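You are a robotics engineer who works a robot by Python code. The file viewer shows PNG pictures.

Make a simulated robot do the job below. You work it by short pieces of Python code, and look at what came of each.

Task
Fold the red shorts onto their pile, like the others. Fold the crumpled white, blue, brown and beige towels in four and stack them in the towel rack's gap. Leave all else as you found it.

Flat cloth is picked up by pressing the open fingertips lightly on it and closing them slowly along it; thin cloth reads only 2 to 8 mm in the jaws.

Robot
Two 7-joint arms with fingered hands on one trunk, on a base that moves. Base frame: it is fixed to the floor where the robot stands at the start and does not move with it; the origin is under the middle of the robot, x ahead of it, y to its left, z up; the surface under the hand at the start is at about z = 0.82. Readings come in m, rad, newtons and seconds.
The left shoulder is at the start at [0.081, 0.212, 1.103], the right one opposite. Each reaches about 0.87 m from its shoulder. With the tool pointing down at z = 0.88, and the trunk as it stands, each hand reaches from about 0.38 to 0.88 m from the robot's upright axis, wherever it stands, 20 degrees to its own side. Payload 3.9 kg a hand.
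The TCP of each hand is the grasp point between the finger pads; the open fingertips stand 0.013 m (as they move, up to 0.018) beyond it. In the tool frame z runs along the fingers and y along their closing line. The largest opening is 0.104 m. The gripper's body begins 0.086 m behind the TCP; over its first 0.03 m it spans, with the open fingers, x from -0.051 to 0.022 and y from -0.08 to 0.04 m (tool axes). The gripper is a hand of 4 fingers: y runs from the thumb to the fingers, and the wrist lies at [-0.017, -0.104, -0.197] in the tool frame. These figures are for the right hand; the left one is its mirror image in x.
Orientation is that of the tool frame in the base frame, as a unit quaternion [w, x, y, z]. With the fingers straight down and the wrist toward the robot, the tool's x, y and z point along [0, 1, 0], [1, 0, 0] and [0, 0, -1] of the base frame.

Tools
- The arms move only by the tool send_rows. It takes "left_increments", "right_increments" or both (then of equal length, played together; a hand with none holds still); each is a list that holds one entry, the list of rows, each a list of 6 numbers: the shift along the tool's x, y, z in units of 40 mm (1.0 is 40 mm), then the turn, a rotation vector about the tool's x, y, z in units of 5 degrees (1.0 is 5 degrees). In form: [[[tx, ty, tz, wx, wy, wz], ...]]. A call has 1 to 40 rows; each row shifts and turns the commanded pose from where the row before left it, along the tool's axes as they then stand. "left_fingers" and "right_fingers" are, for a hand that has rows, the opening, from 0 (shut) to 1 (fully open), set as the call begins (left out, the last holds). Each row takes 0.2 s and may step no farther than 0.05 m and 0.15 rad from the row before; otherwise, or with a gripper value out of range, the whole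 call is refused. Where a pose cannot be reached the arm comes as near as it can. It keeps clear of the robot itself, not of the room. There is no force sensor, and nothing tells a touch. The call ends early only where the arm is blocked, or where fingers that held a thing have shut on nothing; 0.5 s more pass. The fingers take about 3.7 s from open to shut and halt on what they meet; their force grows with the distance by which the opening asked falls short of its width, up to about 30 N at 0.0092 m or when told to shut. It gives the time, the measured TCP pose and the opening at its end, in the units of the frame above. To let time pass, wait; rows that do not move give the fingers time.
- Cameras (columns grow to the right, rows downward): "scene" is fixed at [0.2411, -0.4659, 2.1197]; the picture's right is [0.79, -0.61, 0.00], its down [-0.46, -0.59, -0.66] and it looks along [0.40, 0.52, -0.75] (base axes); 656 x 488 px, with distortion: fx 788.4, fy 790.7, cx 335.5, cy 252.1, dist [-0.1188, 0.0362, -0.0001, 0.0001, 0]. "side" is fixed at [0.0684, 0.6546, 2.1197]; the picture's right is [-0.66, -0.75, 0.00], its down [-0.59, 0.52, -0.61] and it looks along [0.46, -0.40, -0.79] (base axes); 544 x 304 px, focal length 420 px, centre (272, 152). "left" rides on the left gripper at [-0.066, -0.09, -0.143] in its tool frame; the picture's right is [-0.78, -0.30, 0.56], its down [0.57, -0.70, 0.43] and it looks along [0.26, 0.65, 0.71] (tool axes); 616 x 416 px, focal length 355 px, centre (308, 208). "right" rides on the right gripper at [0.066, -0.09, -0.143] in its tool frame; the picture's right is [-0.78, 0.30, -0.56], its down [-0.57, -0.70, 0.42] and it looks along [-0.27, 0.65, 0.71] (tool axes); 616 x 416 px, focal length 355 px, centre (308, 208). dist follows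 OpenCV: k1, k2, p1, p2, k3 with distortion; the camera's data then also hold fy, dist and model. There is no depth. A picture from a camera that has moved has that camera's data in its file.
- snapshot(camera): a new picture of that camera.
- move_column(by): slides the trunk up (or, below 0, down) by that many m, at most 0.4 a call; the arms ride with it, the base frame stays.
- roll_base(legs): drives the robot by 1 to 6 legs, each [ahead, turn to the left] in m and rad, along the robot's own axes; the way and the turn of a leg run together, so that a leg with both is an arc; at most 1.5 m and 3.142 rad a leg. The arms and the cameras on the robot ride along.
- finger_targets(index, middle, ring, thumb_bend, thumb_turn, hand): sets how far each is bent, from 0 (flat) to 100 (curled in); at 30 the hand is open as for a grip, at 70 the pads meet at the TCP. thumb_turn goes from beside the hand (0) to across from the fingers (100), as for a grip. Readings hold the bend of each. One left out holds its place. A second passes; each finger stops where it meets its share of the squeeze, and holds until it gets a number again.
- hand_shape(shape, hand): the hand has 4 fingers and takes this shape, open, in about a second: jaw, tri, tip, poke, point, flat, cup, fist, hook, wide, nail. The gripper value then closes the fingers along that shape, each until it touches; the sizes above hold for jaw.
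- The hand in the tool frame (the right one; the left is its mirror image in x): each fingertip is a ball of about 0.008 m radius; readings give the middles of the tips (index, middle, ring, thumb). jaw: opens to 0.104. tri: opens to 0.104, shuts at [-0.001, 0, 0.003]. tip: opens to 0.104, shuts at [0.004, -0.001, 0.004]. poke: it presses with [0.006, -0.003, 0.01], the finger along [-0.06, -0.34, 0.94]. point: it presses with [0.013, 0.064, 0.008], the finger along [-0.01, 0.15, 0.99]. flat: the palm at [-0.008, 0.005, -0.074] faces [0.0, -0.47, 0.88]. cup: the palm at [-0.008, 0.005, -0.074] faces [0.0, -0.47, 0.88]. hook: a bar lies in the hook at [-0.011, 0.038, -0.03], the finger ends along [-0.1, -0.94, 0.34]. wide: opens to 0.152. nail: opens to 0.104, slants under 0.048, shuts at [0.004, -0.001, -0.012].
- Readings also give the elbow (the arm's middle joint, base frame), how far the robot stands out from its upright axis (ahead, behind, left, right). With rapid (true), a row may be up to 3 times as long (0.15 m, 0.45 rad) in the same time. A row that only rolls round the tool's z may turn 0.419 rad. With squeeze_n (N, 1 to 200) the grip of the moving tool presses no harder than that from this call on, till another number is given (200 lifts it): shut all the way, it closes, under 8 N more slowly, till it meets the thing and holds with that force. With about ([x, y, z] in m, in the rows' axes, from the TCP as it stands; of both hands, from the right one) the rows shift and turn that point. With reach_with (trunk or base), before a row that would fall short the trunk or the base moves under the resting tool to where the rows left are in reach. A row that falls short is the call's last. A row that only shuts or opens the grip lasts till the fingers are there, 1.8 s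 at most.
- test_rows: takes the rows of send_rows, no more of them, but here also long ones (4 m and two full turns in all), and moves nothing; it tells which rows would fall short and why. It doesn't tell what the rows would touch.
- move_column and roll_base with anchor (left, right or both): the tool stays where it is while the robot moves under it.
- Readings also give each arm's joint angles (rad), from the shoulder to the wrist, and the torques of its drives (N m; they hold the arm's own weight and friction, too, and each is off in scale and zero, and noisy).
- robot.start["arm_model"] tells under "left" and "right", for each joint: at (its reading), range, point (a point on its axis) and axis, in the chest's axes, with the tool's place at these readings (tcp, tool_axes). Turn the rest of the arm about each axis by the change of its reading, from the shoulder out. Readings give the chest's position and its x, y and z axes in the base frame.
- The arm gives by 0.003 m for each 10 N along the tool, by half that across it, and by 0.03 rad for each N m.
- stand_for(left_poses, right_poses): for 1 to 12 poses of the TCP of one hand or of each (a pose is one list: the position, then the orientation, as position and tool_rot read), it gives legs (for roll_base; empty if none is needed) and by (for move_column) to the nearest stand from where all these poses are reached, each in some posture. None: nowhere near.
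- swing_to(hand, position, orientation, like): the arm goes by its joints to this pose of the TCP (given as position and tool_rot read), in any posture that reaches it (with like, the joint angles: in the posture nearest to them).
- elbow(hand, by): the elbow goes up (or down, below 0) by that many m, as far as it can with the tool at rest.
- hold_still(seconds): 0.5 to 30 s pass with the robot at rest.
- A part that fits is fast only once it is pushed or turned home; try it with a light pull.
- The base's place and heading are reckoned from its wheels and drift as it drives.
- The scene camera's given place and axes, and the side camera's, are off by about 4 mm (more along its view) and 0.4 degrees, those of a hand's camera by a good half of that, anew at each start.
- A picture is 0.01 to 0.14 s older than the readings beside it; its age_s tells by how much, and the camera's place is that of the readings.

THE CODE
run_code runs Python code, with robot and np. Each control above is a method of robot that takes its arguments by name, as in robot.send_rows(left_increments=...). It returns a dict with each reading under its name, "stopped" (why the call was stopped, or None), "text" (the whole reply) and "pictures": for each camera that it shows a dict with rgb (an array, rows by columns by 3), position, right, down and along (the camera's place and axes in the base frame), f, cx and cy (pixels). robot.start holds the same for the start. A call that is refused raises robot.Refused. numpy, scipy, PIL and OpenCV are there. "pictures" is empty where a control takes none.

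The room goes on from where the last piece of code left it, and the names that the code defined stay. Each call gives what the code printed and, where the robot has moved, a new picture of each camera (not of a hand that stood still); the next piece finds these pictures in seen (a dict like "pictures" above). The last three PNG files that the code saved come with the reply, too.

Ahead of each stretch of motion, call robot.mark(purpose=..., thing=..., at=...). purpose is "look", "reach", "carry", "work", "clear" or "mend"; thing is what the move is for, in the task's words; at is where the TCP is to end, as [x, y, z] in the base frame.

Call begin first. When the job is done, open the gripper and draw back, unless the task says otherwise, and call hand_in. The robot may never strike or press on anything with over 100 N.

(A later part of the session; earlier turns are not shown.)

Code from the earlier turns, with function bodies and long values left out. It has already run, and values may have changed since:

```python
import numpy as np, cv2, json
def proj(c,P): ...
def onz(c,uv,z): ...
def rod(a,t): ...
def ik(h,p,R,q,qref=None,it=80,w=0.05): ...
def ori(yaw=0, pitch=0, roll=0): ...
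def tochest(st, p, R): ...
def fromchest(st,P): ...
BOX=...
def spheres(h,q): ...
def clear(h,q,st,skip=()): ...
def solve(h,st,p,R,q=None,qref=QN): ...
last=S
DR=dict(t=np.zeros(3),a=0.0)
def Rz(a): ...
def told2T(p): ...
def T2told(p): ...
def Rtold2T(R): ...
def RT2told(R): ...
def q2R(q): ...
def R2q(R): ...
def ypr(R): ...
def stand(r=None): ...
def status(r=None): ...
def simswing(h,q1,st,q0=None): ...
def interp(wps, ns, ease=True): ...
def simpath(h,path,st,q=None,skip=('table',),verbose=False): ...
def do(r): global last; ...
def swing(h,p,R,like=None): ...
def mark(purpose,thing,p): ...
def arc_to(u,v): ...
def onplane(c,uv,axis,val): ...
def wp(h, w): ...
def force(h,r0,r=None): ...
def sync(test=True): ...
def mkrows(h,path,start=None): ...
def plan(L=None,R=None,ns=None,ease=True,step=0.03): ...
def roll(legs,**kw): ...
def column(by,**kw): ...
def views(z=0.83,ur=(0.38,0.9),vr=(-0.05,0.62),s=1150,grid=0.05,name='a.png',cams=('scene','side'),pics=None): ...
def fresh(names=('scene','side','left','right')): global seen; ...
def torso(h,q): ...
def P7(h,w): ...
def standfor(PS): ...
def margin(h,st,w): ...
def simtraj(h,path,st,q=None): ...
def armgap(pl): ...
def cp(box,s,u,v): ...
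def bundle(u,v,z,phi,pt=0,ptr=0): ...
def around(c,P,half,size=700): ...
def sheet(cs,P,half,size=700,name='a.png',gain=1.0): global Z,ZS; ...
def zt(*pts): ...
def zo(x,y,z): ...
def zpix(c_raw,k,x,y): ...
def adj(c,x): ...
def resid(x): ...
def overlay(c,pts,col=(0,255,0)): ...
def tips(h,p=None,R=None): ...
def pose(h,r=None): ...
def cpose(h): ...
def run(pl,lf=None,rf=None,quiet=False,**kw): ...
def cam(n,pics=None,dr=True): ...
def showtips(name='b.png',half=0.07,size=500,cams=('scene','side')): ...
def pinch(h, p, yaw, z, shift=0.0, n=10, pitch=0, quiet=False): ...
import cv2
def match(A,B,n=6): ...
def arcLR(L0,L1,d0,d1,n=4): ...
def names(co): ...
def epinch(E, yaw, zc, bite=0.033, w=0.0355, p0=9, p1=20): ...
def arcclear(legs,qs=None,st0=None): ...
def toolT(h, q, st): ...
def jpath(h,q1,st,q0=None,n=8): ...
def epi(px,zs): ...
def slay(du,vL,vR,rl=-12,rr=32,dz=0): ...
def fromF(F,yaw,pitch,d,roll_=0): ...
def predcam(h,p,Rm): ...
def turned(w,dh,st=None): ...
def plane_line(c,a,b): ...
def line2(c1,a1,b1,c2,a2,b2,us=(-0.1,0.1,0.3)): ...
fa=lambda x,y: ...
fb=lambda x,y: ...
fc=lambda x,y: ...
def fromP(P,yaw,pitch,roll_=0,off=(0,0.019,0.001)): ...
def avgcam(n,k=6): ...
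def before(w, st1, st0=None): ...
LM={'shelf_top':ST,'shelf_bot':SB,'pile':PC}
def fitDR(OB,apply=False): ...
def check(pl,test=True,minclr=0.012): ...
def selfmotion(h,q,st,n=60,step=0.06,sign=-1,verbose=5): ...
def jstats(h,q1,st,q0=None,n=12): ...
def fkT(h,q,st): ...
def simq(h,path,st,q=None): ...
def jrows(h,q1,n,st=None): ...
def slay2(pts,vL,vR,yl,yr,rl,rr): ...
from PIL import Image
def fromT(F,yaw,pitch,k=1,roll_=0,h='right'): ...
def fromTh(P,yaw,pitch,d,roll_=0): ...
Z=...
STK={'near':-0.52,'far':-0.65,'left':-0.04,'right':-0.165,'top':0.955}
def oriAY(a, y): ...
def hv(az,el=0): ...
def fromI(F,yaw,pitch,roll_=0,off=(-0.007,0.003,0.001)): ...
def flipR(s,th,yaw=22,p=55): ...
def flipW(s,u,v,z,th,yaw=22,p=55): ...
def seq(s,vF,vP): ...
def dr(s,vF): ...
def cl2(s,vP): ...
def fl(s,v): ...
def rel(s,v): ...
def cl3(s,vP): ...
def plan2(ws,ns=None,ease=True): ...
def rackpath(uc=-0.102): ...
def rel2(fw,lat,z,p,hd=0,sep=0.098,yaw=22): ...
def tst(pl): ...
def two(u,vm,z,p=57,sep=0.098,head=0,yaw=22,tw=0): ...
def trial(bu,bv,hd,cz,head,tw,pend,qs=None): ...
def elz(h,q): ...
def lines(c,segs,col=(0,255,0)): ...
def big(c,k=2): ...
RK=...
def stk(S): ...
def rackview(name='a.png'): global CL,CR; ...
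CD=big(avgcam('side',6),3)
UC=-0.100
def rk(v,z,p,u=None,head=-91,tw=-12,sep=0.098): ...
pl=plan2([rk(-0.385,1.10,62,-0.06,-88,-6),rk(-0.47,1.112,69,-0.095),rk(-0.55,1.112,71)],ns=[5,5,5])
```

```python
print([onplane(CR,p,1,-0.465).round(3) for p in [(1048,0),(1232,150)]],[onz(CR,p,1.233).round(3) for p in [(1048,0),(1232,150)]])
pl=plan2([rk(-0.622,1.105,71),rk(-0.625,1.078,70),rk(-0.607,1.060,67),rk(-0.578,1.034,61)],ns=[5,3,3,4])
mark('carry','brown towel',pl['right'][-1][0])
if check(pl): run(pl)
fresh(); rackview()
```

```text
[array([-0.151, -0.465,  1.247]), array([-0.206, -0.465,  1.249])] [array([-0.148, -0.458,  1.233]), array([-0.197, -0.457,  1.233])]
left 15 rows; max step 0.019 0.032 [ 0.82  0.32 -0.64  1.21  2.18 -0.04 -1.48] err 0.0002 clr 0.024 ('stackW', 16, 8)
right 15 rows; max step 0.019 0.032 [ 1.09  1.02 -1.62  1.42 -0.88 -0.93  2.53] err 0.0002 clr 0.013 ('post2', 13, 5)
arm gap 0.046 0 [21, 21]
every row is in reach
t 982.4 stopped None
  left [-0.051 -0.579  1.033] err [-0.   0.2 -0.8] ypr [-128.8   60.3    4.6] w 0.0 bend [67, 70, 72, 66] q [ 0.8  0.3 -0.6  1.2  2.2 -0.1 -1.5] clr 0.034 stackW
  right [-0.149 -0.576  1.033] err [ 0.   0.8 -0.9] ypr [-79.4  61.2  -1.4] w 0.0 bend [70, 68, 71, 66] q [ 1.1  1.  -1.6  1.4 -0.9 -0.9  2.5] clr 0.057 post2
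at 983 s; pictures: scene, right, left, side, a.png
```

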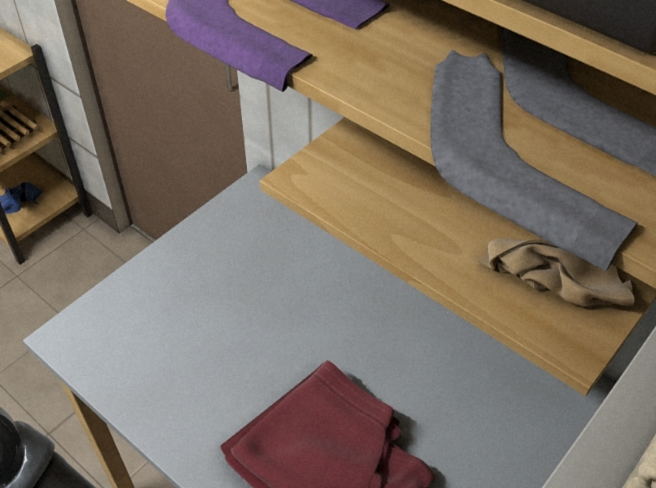

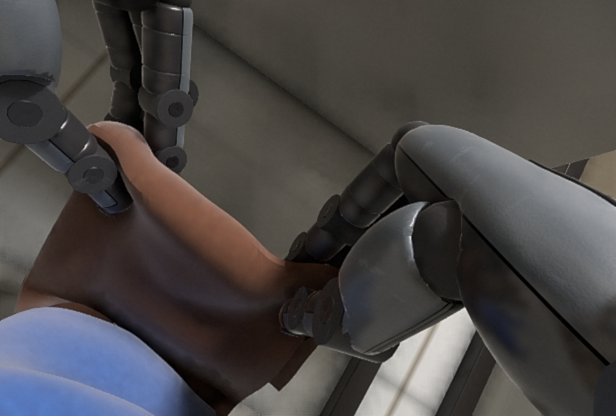

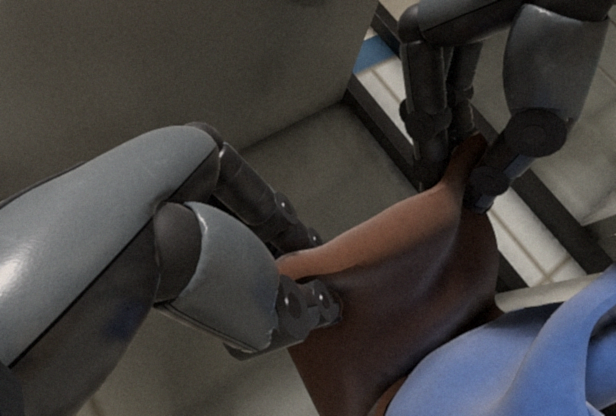

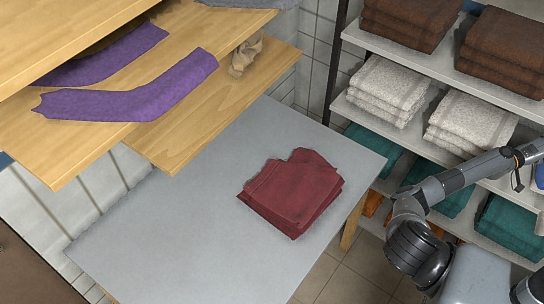

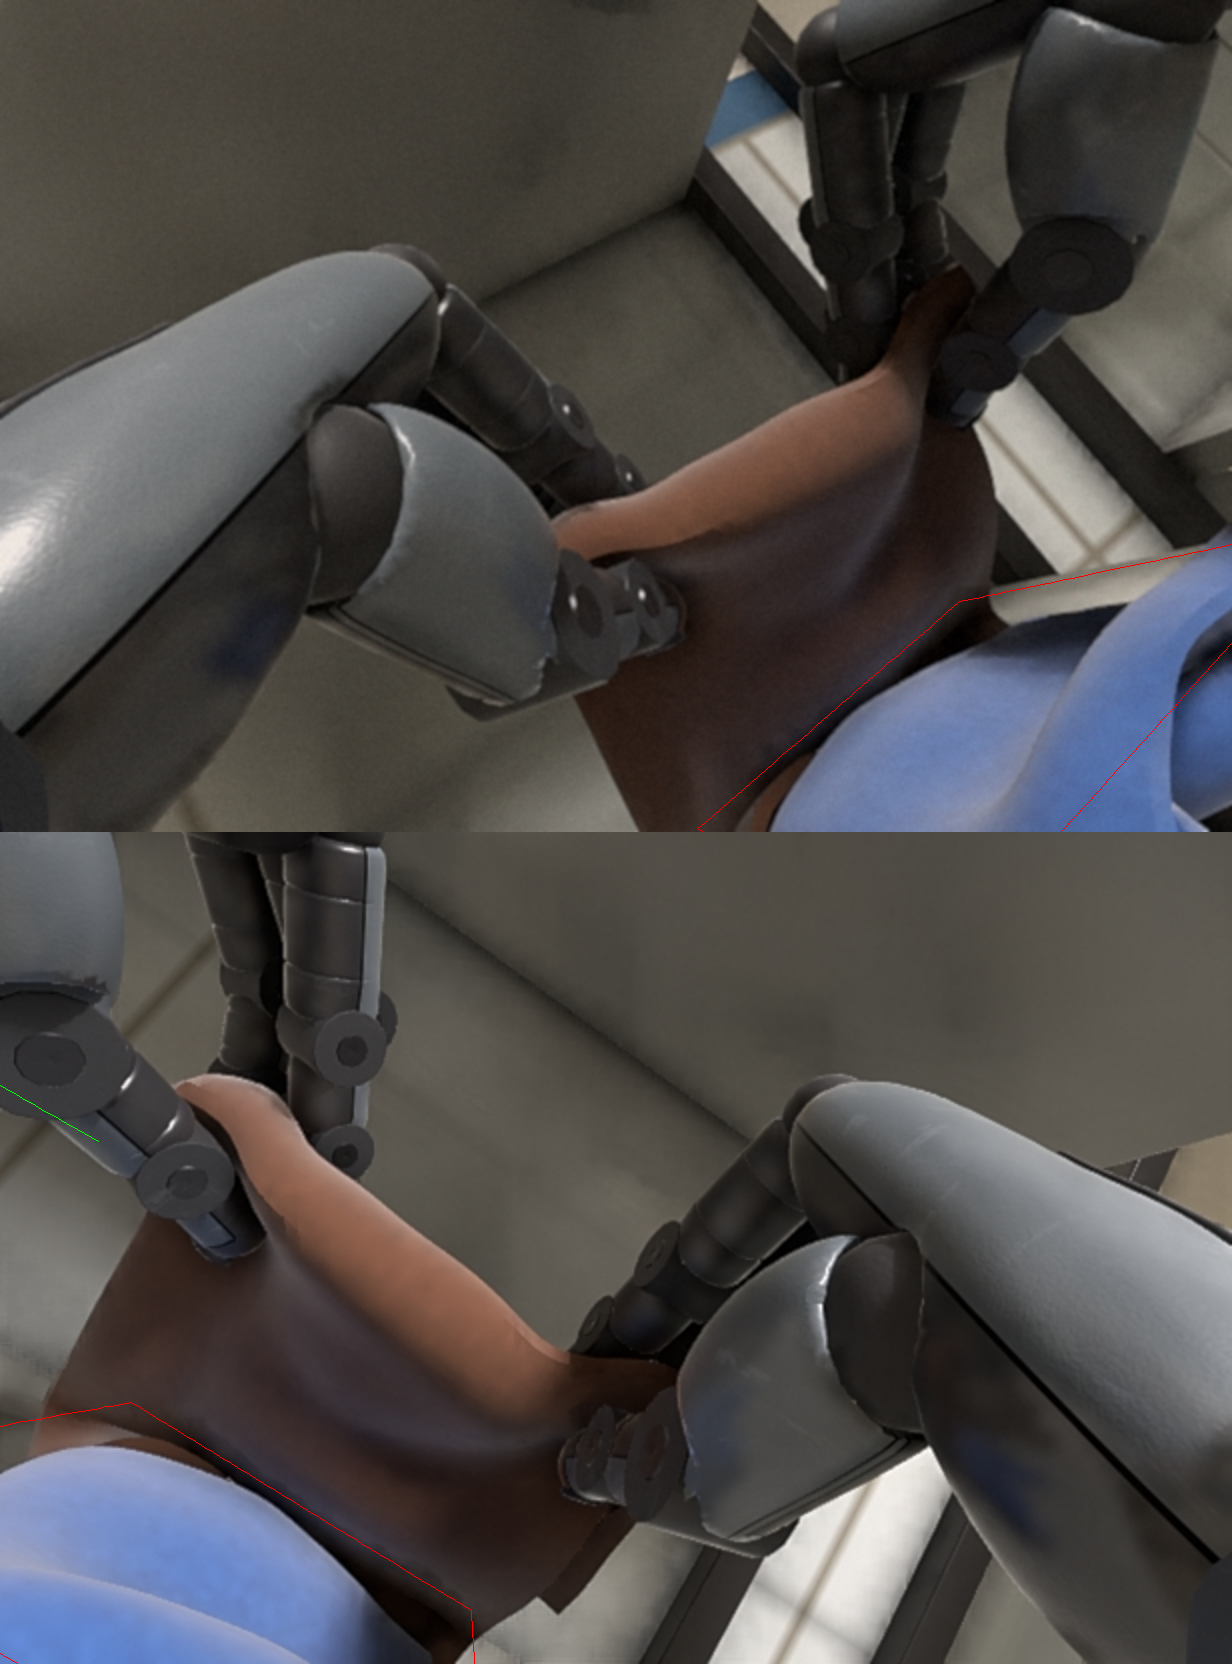

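```python
cl=avgcam('left',8);cr=avgcam('right',8)
sheet([cl,cr],(-0.10,-0.625,0.975),0.10,size=800,gain=2.6)
print(cl['position'].round(3),cr['position'].round(3))
```

```text
[-0.009 -0.402  1.023] [-0.111 -0.4    1.023]
at 983 s; pictures: a.png
```

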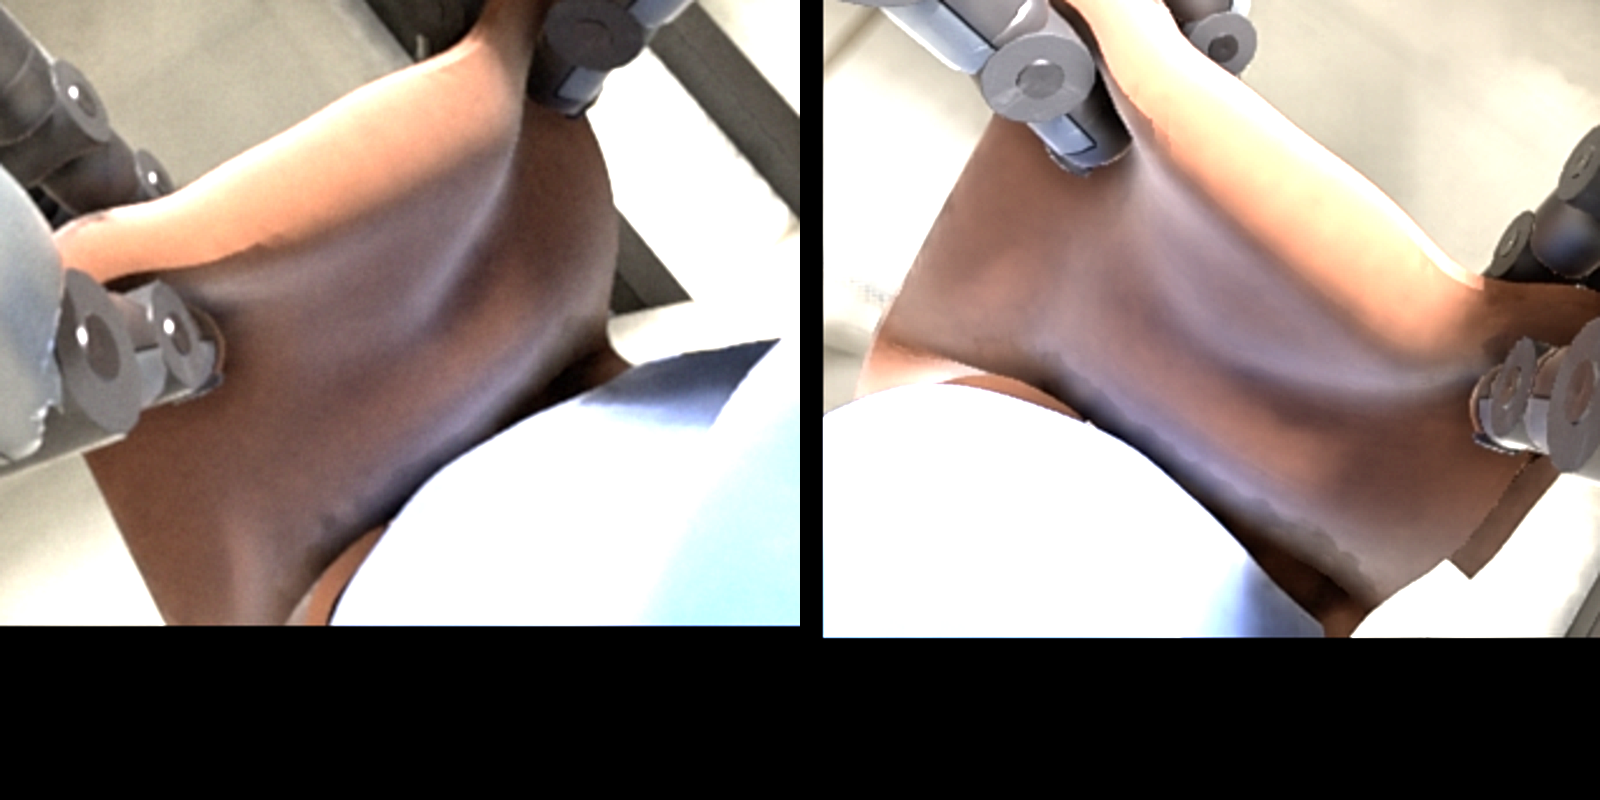

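```python
print('right end of curl',zt((608,338),(1372,608)),'lower',zt((632,365),(1350,635)))
match([(540,395),(460,455),(400,505),(330,615)],[(1255,560),(1170,475),(1085,420),(1000,388),(930,383),(830,410)],n=2)
for v in (-0.62,-0.64,-0.66): print(v,'left end',[onplane(Z[1],(x-800,y),1,v).round(3) for x,y in [(878,342),(860,392)]],'outer corner',onplane(Z[1],(670,578),1,v).round(3))
print(proj(Z[0],np.array([[-0.1,-0.65,0.955]])),proj(Z[1],np.array([[-0.1,-0.65,0.955]])))
```

```text
right end of curl (array([-0.168, -0.64 ,  0.951]), array([0., 0.])) lower (array([-0.166, -0.636,  0.943]), array([0.001, 0.001]))
[540. 395.] [1198.  503.] (array([-0.113, -0.592,  0.966]), array([0., 0.]))
[460. 455.] [1174.  479.] (array([-0.105, -0.628,  0.957]), array([0., 0.]))
[460. 455.] [1174.  479.] (array([-0.105, -0.628,  0.957]), array([0., 0.]))
[400. 505.] [1145.  459.] (array([-0.095, -0.659,  0.948]), array([0., 0.]))
[400. 505.] [1145.  459.] (array([-0.095, -0.659,  0.948]), array([0., 0.]))
[330. 615.] [956. 385.] (array([-0.053, -0.617,  0.953]), array([0., 0.]))
-0.62 left end [array([-0.033, -0.62 ,  0.951]), array([-0.037, -0.62 ,  0.941])] outer corner [-0.181 -0.62   0.975]
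-0.64 left end [array([-0.026, -0.64 ,  0.945]), array([-0.03 , -0.64 ,  0.933])] outer corner [-0.187 -0.64   0.97 ]
-0.66 left end [array([-0.019, -0.66 ,  0.938]), array([-0.024, -0.66 ,  0.926])] outer corner [-0.194 -0.66   0.966]
[[411.281 471.906]] [[370.127 453.505]]
at 983 s; pictures: none, as the robot has not moved
```

```python
for nm,c,pts in [('L bar1',CL,[(700,175),(1075,555),(690,205),(1035,575)]),('L bar2',CL,[(760,10),(1030,325),(1225,530),(745,50),(1005,375),(1160,550)]),('R barA',CR,[(945,1440-832),(860,1660-832),(985,1455-832),(890,1660-832)]),('R barB',CR,[(715,1550-832),(640,1660-832),(755,1560-832),(690,1660-832)])]:
    print(nm,[onplane(c,p,0,-0.32).round(3).tolist() for p in pts])
print('shelf corner L',onz(CL,(697,180),1.233).round(3),onz(CL,(757,0),1.233).round(3),'R',onz(CR,(1232,1133-832),1.233).round(3),onz(CR,(1100,1165-832),1.233).round(3))
q=np.array(last['right_joint angles'])
```

```text
L bar1 [[-0.32, -0.814, 1.248], [-0.32, -0.769, 0.901], [-0.32, -0.848, 1.247], [-0.32, -0.808, 0.894]]
L bar2 [[-0.32, -0.678, 1.251], [-0.32, -0.685, 1.021], [-0.32, -0.681, 0.895], [-0.32, -0.705, 1.251], [-0.32, -0.719, 1.007], [-0.32, -0.718, 0.892]]
R barA [[-0.32, -0.694, 1.108], [-0.32, -0.681, 1.007], [-0.32, -0.667, 1.105], [-0.32, -0.666, 1.014]]
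R barB [[-0.32, -0.846, 1.005], [-0.32, -0.864, 0.923], [-0.32, -0.796, 1.014], [-0.32, -0.807, 0.949]]
shelf corner L [-0.297 -0.791  1.233] [-0.29  -0.649  1.233] R [-0.295 -0.592  1.233] [-0.293 -0.644  1.233]
at 983 s; pictures: none, as the robot has not moved
```

```python
for head,tw,p in [(-94,-12,60),(-94,-12,56),(-92,-15,58)]:
    pl=plan2([rk(-0.608,1.080,62,None,-92),rk(-0.635,1.104,p,-0.098,head,tw),rk(-0.660,1.098,p,-0.097,head,tw),rk(-0.660,1.082,p,-0.097,head,tw)],ns=[4,3,3,2])
    print(head,tw,p,check(pl,minclr=0.004))
```

```text
left 12 rows; max step 0.016 0.024 [ 1.29 -0.05  0.45  0.36  1.56 -0.59 -1.79] err 0.0039 clr 0.006 ('rack2', 13, 6)
right 12 rows; max step 0.016 0.023 [ 1.21  0.88 -1.6   1.14 -0.76 -0.76  2.51] err 0.0002 clr 0.02 ('post2', 13, 10)
arm gap 0.046 11 [21, 21]
left hand would fall short: row 10, 12 (row 10: the arm is stretched; short by 0.004 m and 0.0 rad; the last pose is in reach with the trunk moved by -0.05 m; with reach_with the robot looks for a place from which the rows are in reach)
-94 -12 60 False
left 12 rows; max step 0.016 0.053 [ 1.3  -0.02  0.25  0.36  1.62 -0.53 -1.63] err 0.0021 clr -0.006 ('rack2', 13, 7)
right 12 rows; max step 0.016 0.053 [ 1.22  0.9  -1.59  1.17 -0.67 -0.71  2.44] err 0.0002 clr 0.023 ('post2', 13, 10)
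arm gap 0.046 11 [21, 21]
left hand would fall short: row 10, 12 (row 10: the arm is stretched; short by 0.005 m and 0.0 rad; the last pose is in reach with the trunk moved by -0.05 m; with reach_with the robot looks for a place from which the rows are in reach)
CLEARANCE left (np.float64(-0.006), 'rack2', 13, 7)
-94 -12 56 False
left 12 rows; max step 0.016 0.042 [ 1.29 -0.03  0.37  0.36  1.57 -0.58 -1.7 ] err 0.0033 clr -0.0 ('rack2', 13, 6)
right 12 rows; max step 0.016 0.041 [ 1.21  0.88 -1.59  1.15 -0.69 -0.75  2.45] err 0.0002 clr 0.025 ('post2', 13, 11)
arm gap 0.046 11 [21, 21]
left hand would fall short: row 10, 12 (row 10: the arm is stretched; short by 0.004 m and 0.0 rad; the last pose is in reach with the trunk moved by -0.05 m; with reach_with the robot looks for a place from which the rows are in reach)
CLEARANCE left (np.float64(-0.0), 'rack2', 13, 6)
-92 -15 58 False
at 983 s; pictures: scene, side
```

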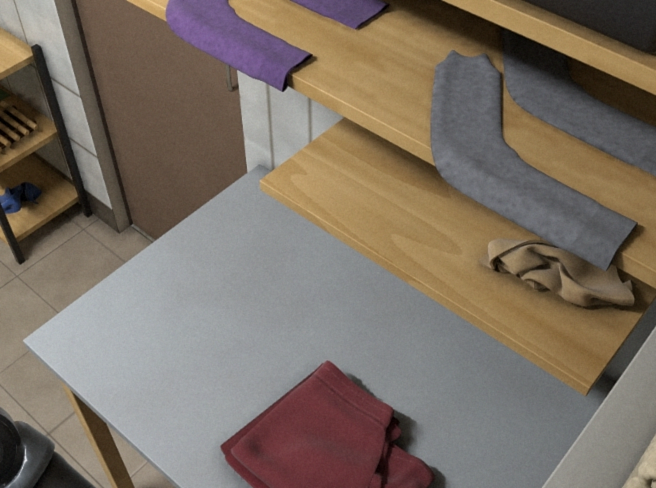

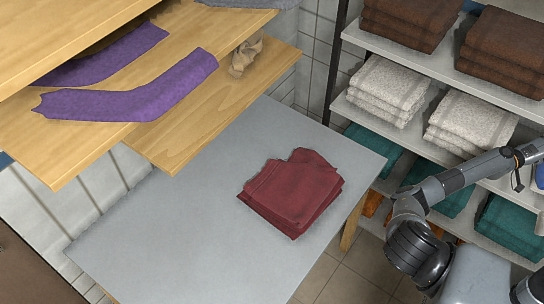

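```python
mark('mend','brown towel',(-0.148,-0.655,1.10))
pl=plan2([rk(-0.602,1.075,63,None,-92),rk(-0.617,1.102,65,-0.102,-93,-12)],ns=[4,4])
if check(pl):
    run(pl)
    res=arcclear([(0.042,0)]); print(res)
    if min(v[0] for v in res[0].values())>0.006: roll([(0.042,0)])
fresh(); rackview()
```

```text
left 8 rows; max step 0.014 0.012 [ 0.97  0.23 -0.48  1.03  2.13 -0.2  -1.52] err 0.0002 clr 0.027 ('rack2', 13, 7)
right 8 rows; max step 0.014 0.012 [ 1.18  1.01 -1.59  1.36 -0.82 -0.89  2.48] err 0.0002 clr 0.032 ('post2', 13, 7)
arm gap 0.046 0 [21, 21]
every row is in reach
t 984.6 stopped None
  left [-0.053 -0.62   1.102] err [0.2 0.  0.1] ypr [-135.4   63.6    9.8] w 0.0 bend [67, 70, 72, 66] q [ 1.   0.2 -0.4  1.   2.2 -0.2 -1.6] clr 0.023 rack2
  right [-0.151 -0.614  1.102] err [-0.  -0.   0.2] ypr [-80.3  64.9  -3.1] w 0.0 bend [70, 68, 71, 66] q [ 1.2  1.  -1.6  1.4 -0.8 -0.9  2.5] clr 0.032 post2
({'left': (0.021, 'rack2', 13, -84), 'right': (0.015, 'post2', 12, -84)}, array([ -0.032,   0.146, -84.311,   1.247]))
t 986.9 stopped stopped in leg 1: the robot was blocked; the commanded pose is now the measured one stand [ -0.032   0.145 -84.419   1.247] out [0.84, 0.24, 0.3, 0.48]
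  left [-0.051 -0.662  1.103] ypr [-135.4   63.6    9.8] w 0.0 bend [67.0, 70.0, 72.0, 66.0, 100.0] q [ 0.99  0.21 -0.44  0.97  2.16 -0.24 -1.58] clr (np.float64(0.021), 'rack2', 13)
  right [-0.147 -0.656  1.102] ypr [-80.4  64.9  -3.2] w 0.0 bend [70.0, 68.0, 71.0, 66.0, 100.0] q [ 1.16  1.01 -1.56  1.36 -0.83 -0.89  2.46] clr (np.float64(0.016), 'post2', 12)
at 988 s; pictures: scene, right, left, side, a.png
```

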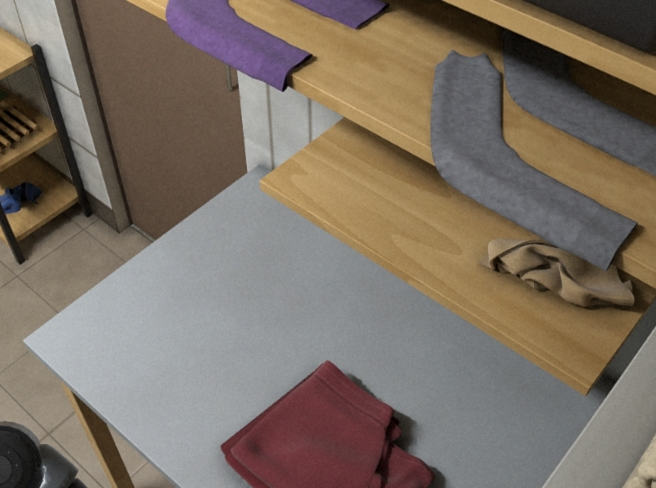

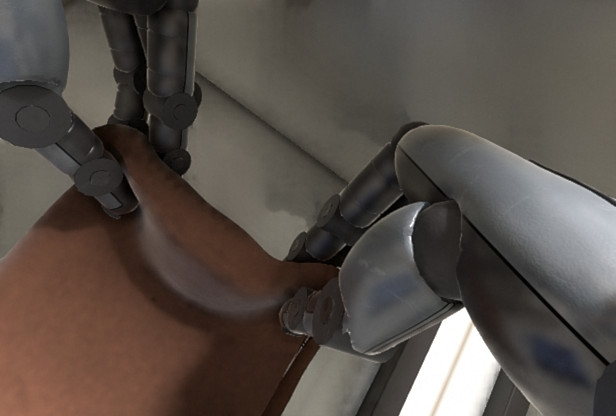

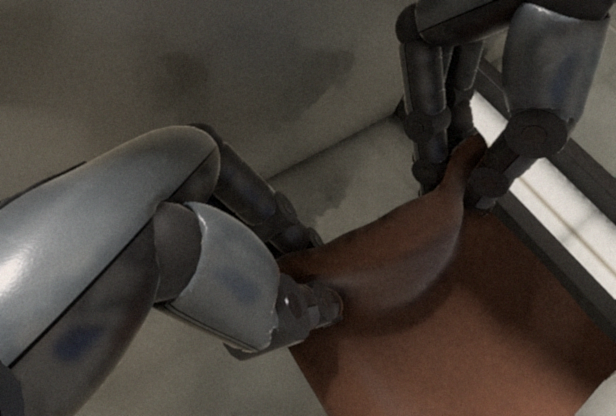

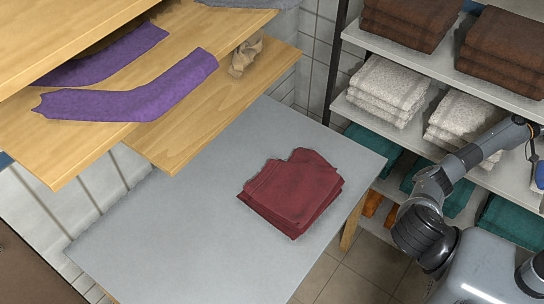

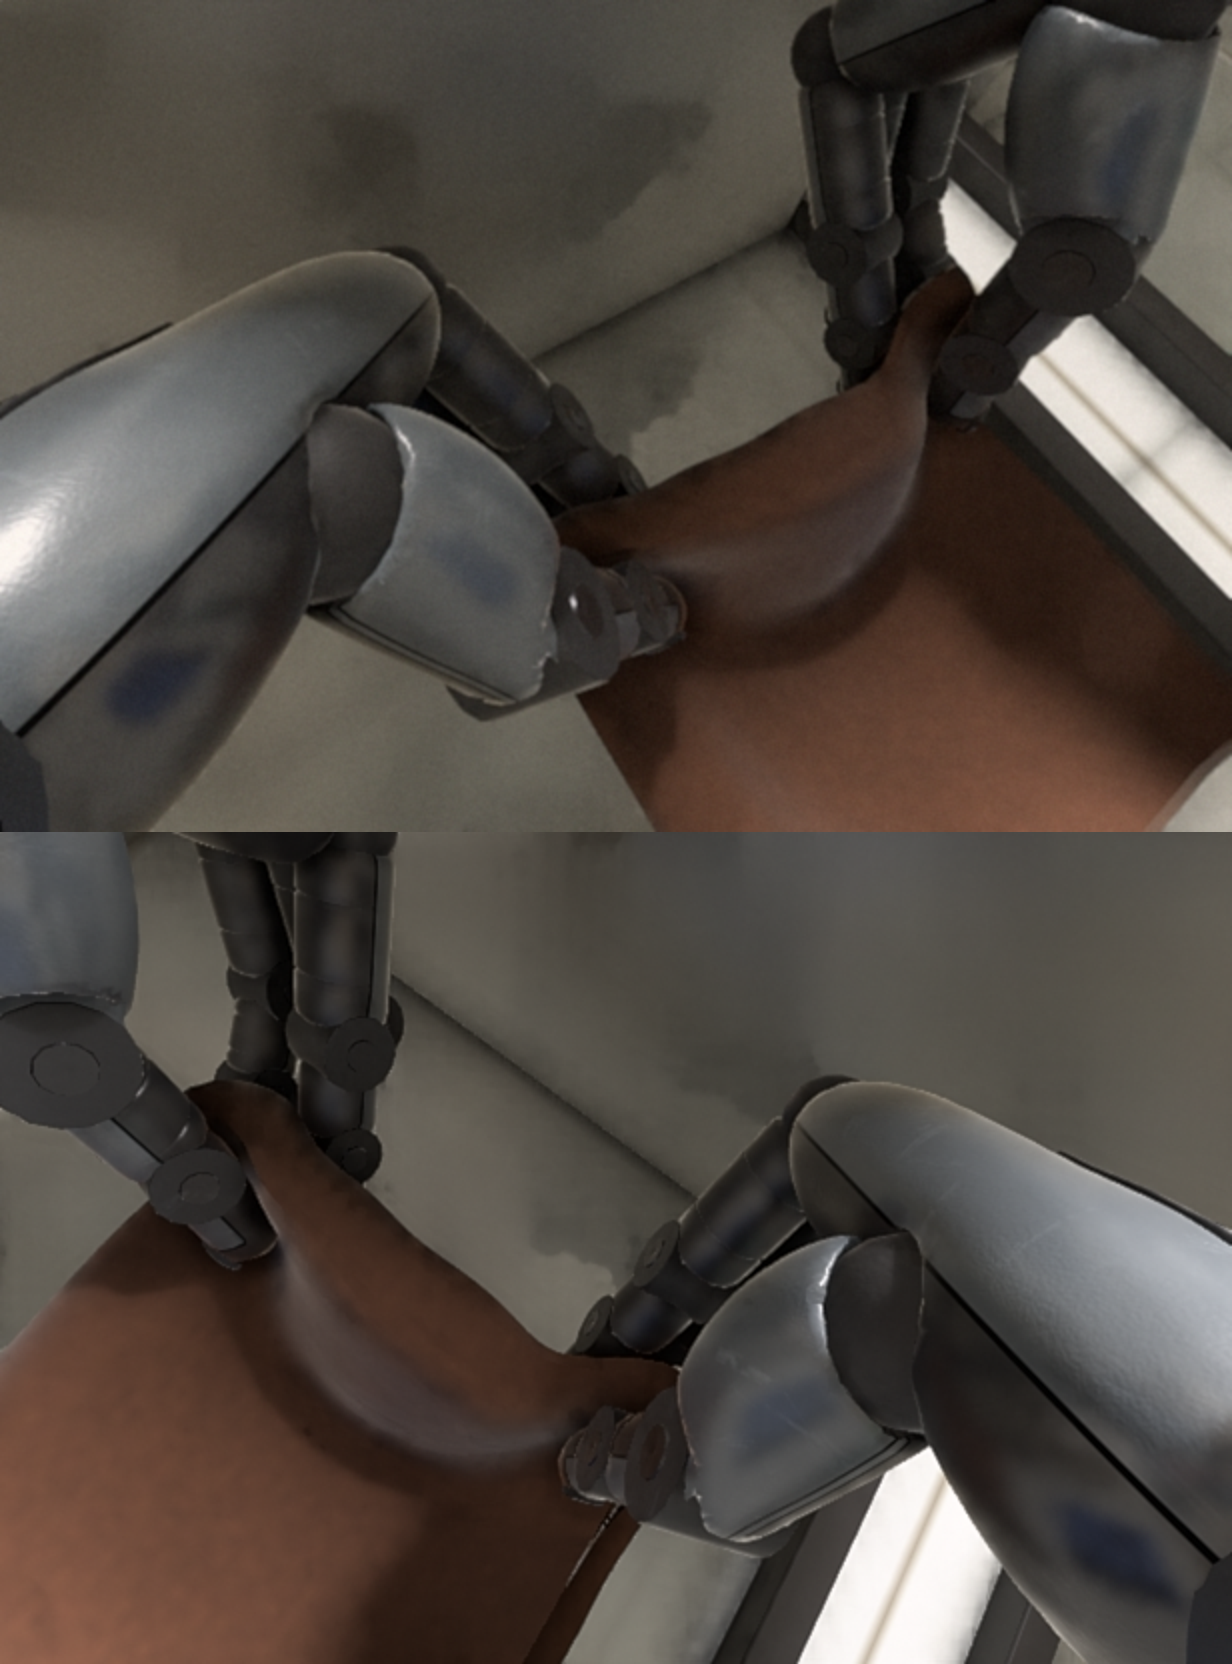

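```python
print(last['text'][:1500])
for h in ('left','right'):
    q=np.array(last[h+'_joint angles']); sp=spheres(h,q); C=fromchest(stand(),sp[:,:3])
    print(h); print(np.c_[C,sp[:,3]].round(3)[[5,8,10,11,12,13,14,15,16,17,18,19,20,21]])
CD=big(avgcam('side',6),3)
Image.fromarray(CD['rgb'][100:800, 950:]).save('a.png')
```

```text
clock: 986.9
left_position: [0.0825, -0.677, 1.1045]
left_tool_rot: [0.523, 0.823, -0.205, -0.084]
left_width: 0.0
left_shape: jaw
left_bend: [67.0, 70.0, 72.0, 66.0, 100.0]
left_fingertips: [[-0.0077, 0.0059, 0.0054], [0.0116, 0.0058, 0.0052], [0.0291, 0.0002, 0.0005], [-0.0013, -0.0147, 0.0024]]
left_joint angles: [0.99, 0.208, -0.436, 0.967, 2.157, -0.236, -1.58]
left_joint torques: [20.63, 3.69, 3.85, 6.69, 0.21, 0.04, 0.08]
left_elbow: [0.251, -0.1369, 1.115]
right_position: [-0.018, -0.6821, 1.1023]
right_tool_rot: [0.532, 0.832, 0.138, 0.074]
right_width: 0.0
right_shape: jaw
right_bend: [70.0, 68.0, 71.0, 66.0, 100.0]
right_fingertips: [[0.0075, 0.0033, 0.0042], [-0.0109, 0.0065, 0.0061], [-0.0306, 0.0015, 0.0007], [-0.0042, -0.0162, 0.0024]]
right_joint angles: [1.157, 1.007, -1.56, 1.365, -0.829, -0.894, 2.463]
right_joint torques: [17.81, 6.5, 8.19, -1.0, 0.16, -0.76, 0.3]
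right_elbow: [-0.3599, -0.2869, 1.2158]
trunk travel left (down, up): [-0.7, 0.24]
robot x, y, heading: [-0.0628, 0.1235, -1.27]
stands out: [0.84, 0.24, 0.3, 0.48]
chest position: [-0.0617, 0.1262, 1.2469]
chest axes: [[0.2899, -0.9571, 0.0005], [0.9571, 0.2899, 0.0002], [-0.0003, 0.0005, 1.0]]
stopped in leg 1: the robot was blocked; the commanded pose is now the measured one
left
[[ 0.223 -0.173  1.116  0.055]
 [ 0.189 -0.264  1.128  0.048]
 [ 0.155 -0.354  1.141  0.048]
 [ 0.138 -0.4    1.147  0.048]
 [ 0.12  -0.445  1.153  0.048]
 [ 0.103 -0.49   1.159  0.048]
 [ 0.099 -0.502  1.099  0.05 ]
 [ 0.099 -0.505  1.084  0.048]
 [ 0.067 -0.545  1.109  0.042]
 [ 0.039 -0.578  1.123  0.04 ]
 [ 0.013 -0.609  1.148  0.038]
 [ 0.002 -0.647  1.169  0.022]
 [-0.027 -0.626  1.167  0.022]
 [ 0.001 -0.497  1.082  0.028]]
right
[[-0.405 -0.2    1.216  0.055]
 [-0.357 -0.272  1.17   0.048]
 [-0.309 -0.343  1.123  0.048]
 [-0.285 -0.379  1.1    0.048]
 [-0.261 -0.414  1.077  0.048]
 [-0.237 -0.45   1.054  0.048]
 [-0.189 -0.436  1.091  0.05 ]
 [-0.178 -0.433  1.099  0.048]
 [-0.183 -0.49   1.102  0.042]
 [-0.176 -0.532  1.116  0.04 ]
 [-0.17  -0.571  1.142  0.038]
 [-0.18  -0.61   1.163  0.022]
 [-0.146 -0.606  1.163  0.022]
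 [-0.101 -0.481  1.079  0.028]]
at 988 s; pictures: a.png
```

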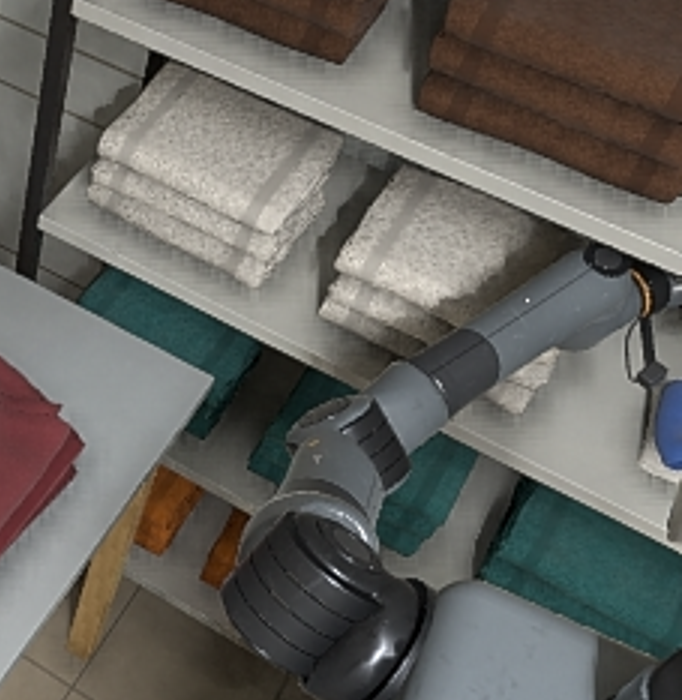

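```python
mark('carry','brown towel',(-0.148,-0.595,1.045))
pl=plan2([rk(-0.652,1.087,61,-0.098,-93),rk(-0.644,1.076,58,-0.099,-93),rk(-0.624,1.066,57,-0.10,-92),rk(-0.598,1.046,56,-0.10,-91)],ns=[3,2,3,4])
if check(pl): run(pl)
print(last['left_joint torques'],last['right_joint torques'])
cl=avgcam('left',5);cr=avgcam('right',5)
sheet([cl,cr],(-0.10,-0.635,0.98),0.10,size=800,gain=2.0)
```

```text
left 12 rows; max step 0.010 0.030 [ 1.01  0.56 -1.    1.38  2.46  0.2  -1.33] err 0.0002 clr 0.024 ('rack2', 13, 0)
right 12 rows; max step 0.010 0.030 [ 1.09  1.12 -1.59  1.59 -0.76 -0.89  2.41] err 0.0002 clr 0.017 ('post2', 12, 0)
arm gap 0.044 0 [21, 21]
every row is in reach
t 990.8 stopped None
  left [-0.052 -0.599  1.046] err [-0.7 -0.2 -0.2] ypr [-124.4   56.2   -1. ] w 0.0 bend [67, 70, 72, 66] q [ 1.   0.5 -1.   1.3  2.4  0.2 -1.3] clr 0.035 stackW
  right [-0.149 -0.597  1.046] err [-0.1  0.5  0.4] ypr [-81.5  56.3   0.4] w 0.0 bend [70, 69, 71, 66] q [ 1.1  1.1 -1.6  1.6 -0.8 -0.9  2.4] clr 0.046 post2
[18.79, 4.96, 8.11, 1.91, -0.56, 0.38, 0.04] [15.92, 7.65, 7.51, -1.68, 0.2, -0.9, 0.21]
at 991 s; pictures: scene, right, left, side, a.png
```

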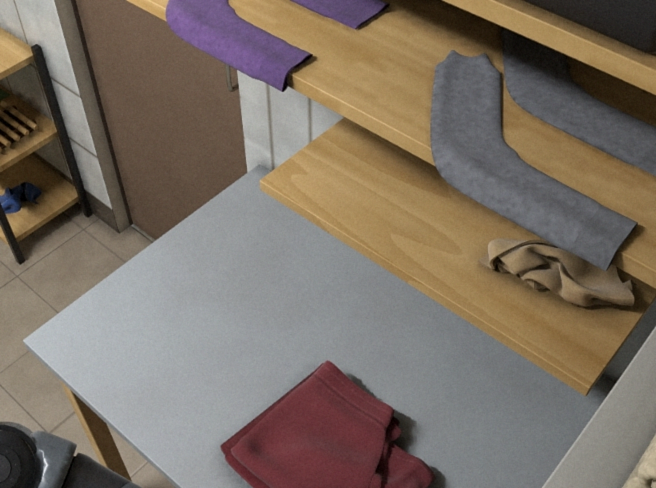

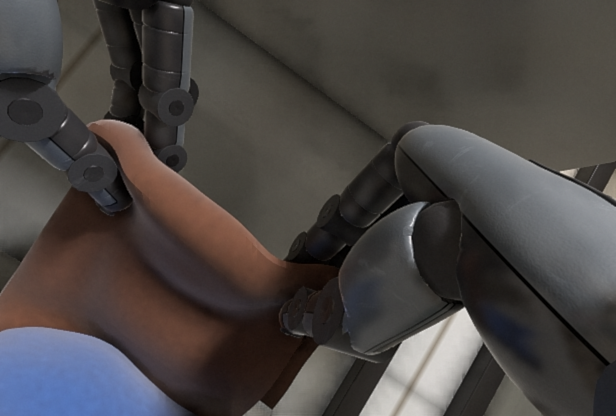

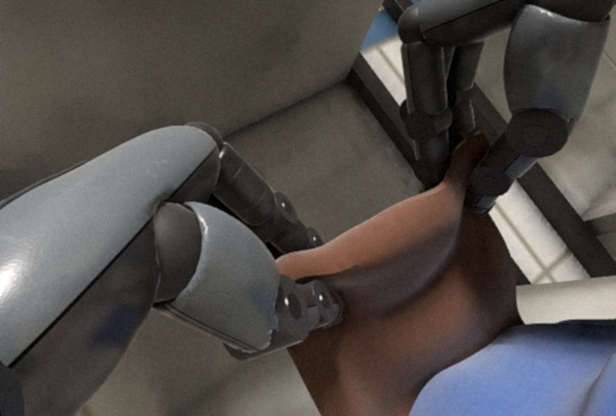

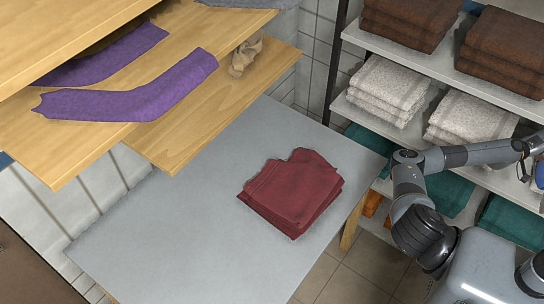

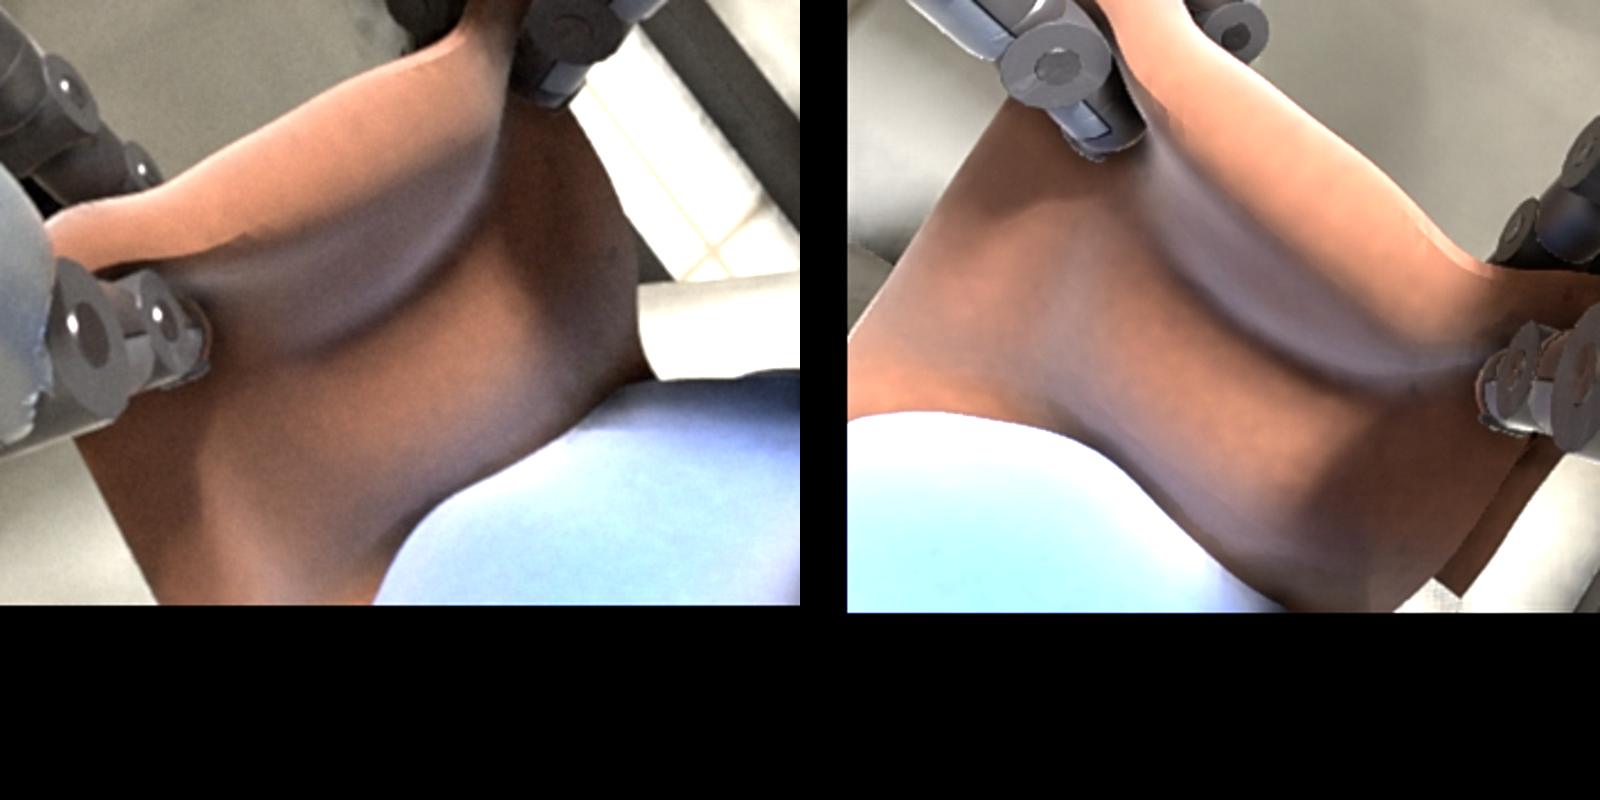

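```python
match([(620,205),(638,290),(645,350),(660,378)],[(1530,445),(1480,520),(1435,578),(1395,610)],n=2)
pl=plan2([rk(-0.570,1.024,55,-0.10,-91),rk(-0.546,1.004,53,-0.10,-90)],ns=[4,4])
if check(pl): run(pl)
cl=avgcam('left',5);cr=avgcam('right',5); fresh()
rackview()
```

```text
[620. 205.] [1458.  549.] (array([-0.169, -0.61 ,  0.991]), array([0., 0.]))
[638. 290.] [1397.  609.] (array([-0.168, -0.623,  0.968]), array([0., 0.]))
[638. 290.] [1397.  609.] (array([-0.168, -0.623,  0.968]), array([0., 0.]))
[645. 350.] [1395.  610.] (array([-0.174, -0.644,  0.952]), array([0.006, 0.006]))
[645. 350.] [1395.  610.] (array([-0.174, -0.644,  0.952]), array([0.006, 0.006]))
[660. 378.] [1395.  610.] (array([-0.173, -0.644,  0.948]), array([0.01, 0.01]))
left 8 rows; max step 0.010 0.012 [ 0.93  0.64 -1.08  1.57  2.5   0.34 -1.34] err 0.0002 clr 0.039 ('stackW', 16, 0)
right 8 rows; max step 0.010 0.012 [ 1.    1.17 -1.62  1.72 -0.8  -0.96  2.4 ] err 0.0001 clr 0.049 ('post2', 13, 0)
arm gap 0.046 0 [21, 21]
every row is in reach
t 992.7 stopped None
  left [-0.052 -0.546  1.004] err [-0.9  0.2 -0.5] ypr [-121.    53.7   -3.6] w 0.0 bend [67, 70, 72, 66] q [ 0.9  0.6 -1.1  1.5  2.5  0.3 -1.4] clr 0.041 stackW
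  right [-0.149 -0.545  1.004] err [-0.3  0.6  0. ] ypr [-81.1  53.3   1.1] w 0.0 bend [70, 69, 71, 66] q [ 1.   1.2 -1.6  1.7 -0.8 -1.   2.4] clr 0.08 post2
at 993 s; pictures: scene, right, left, side, a.png
```

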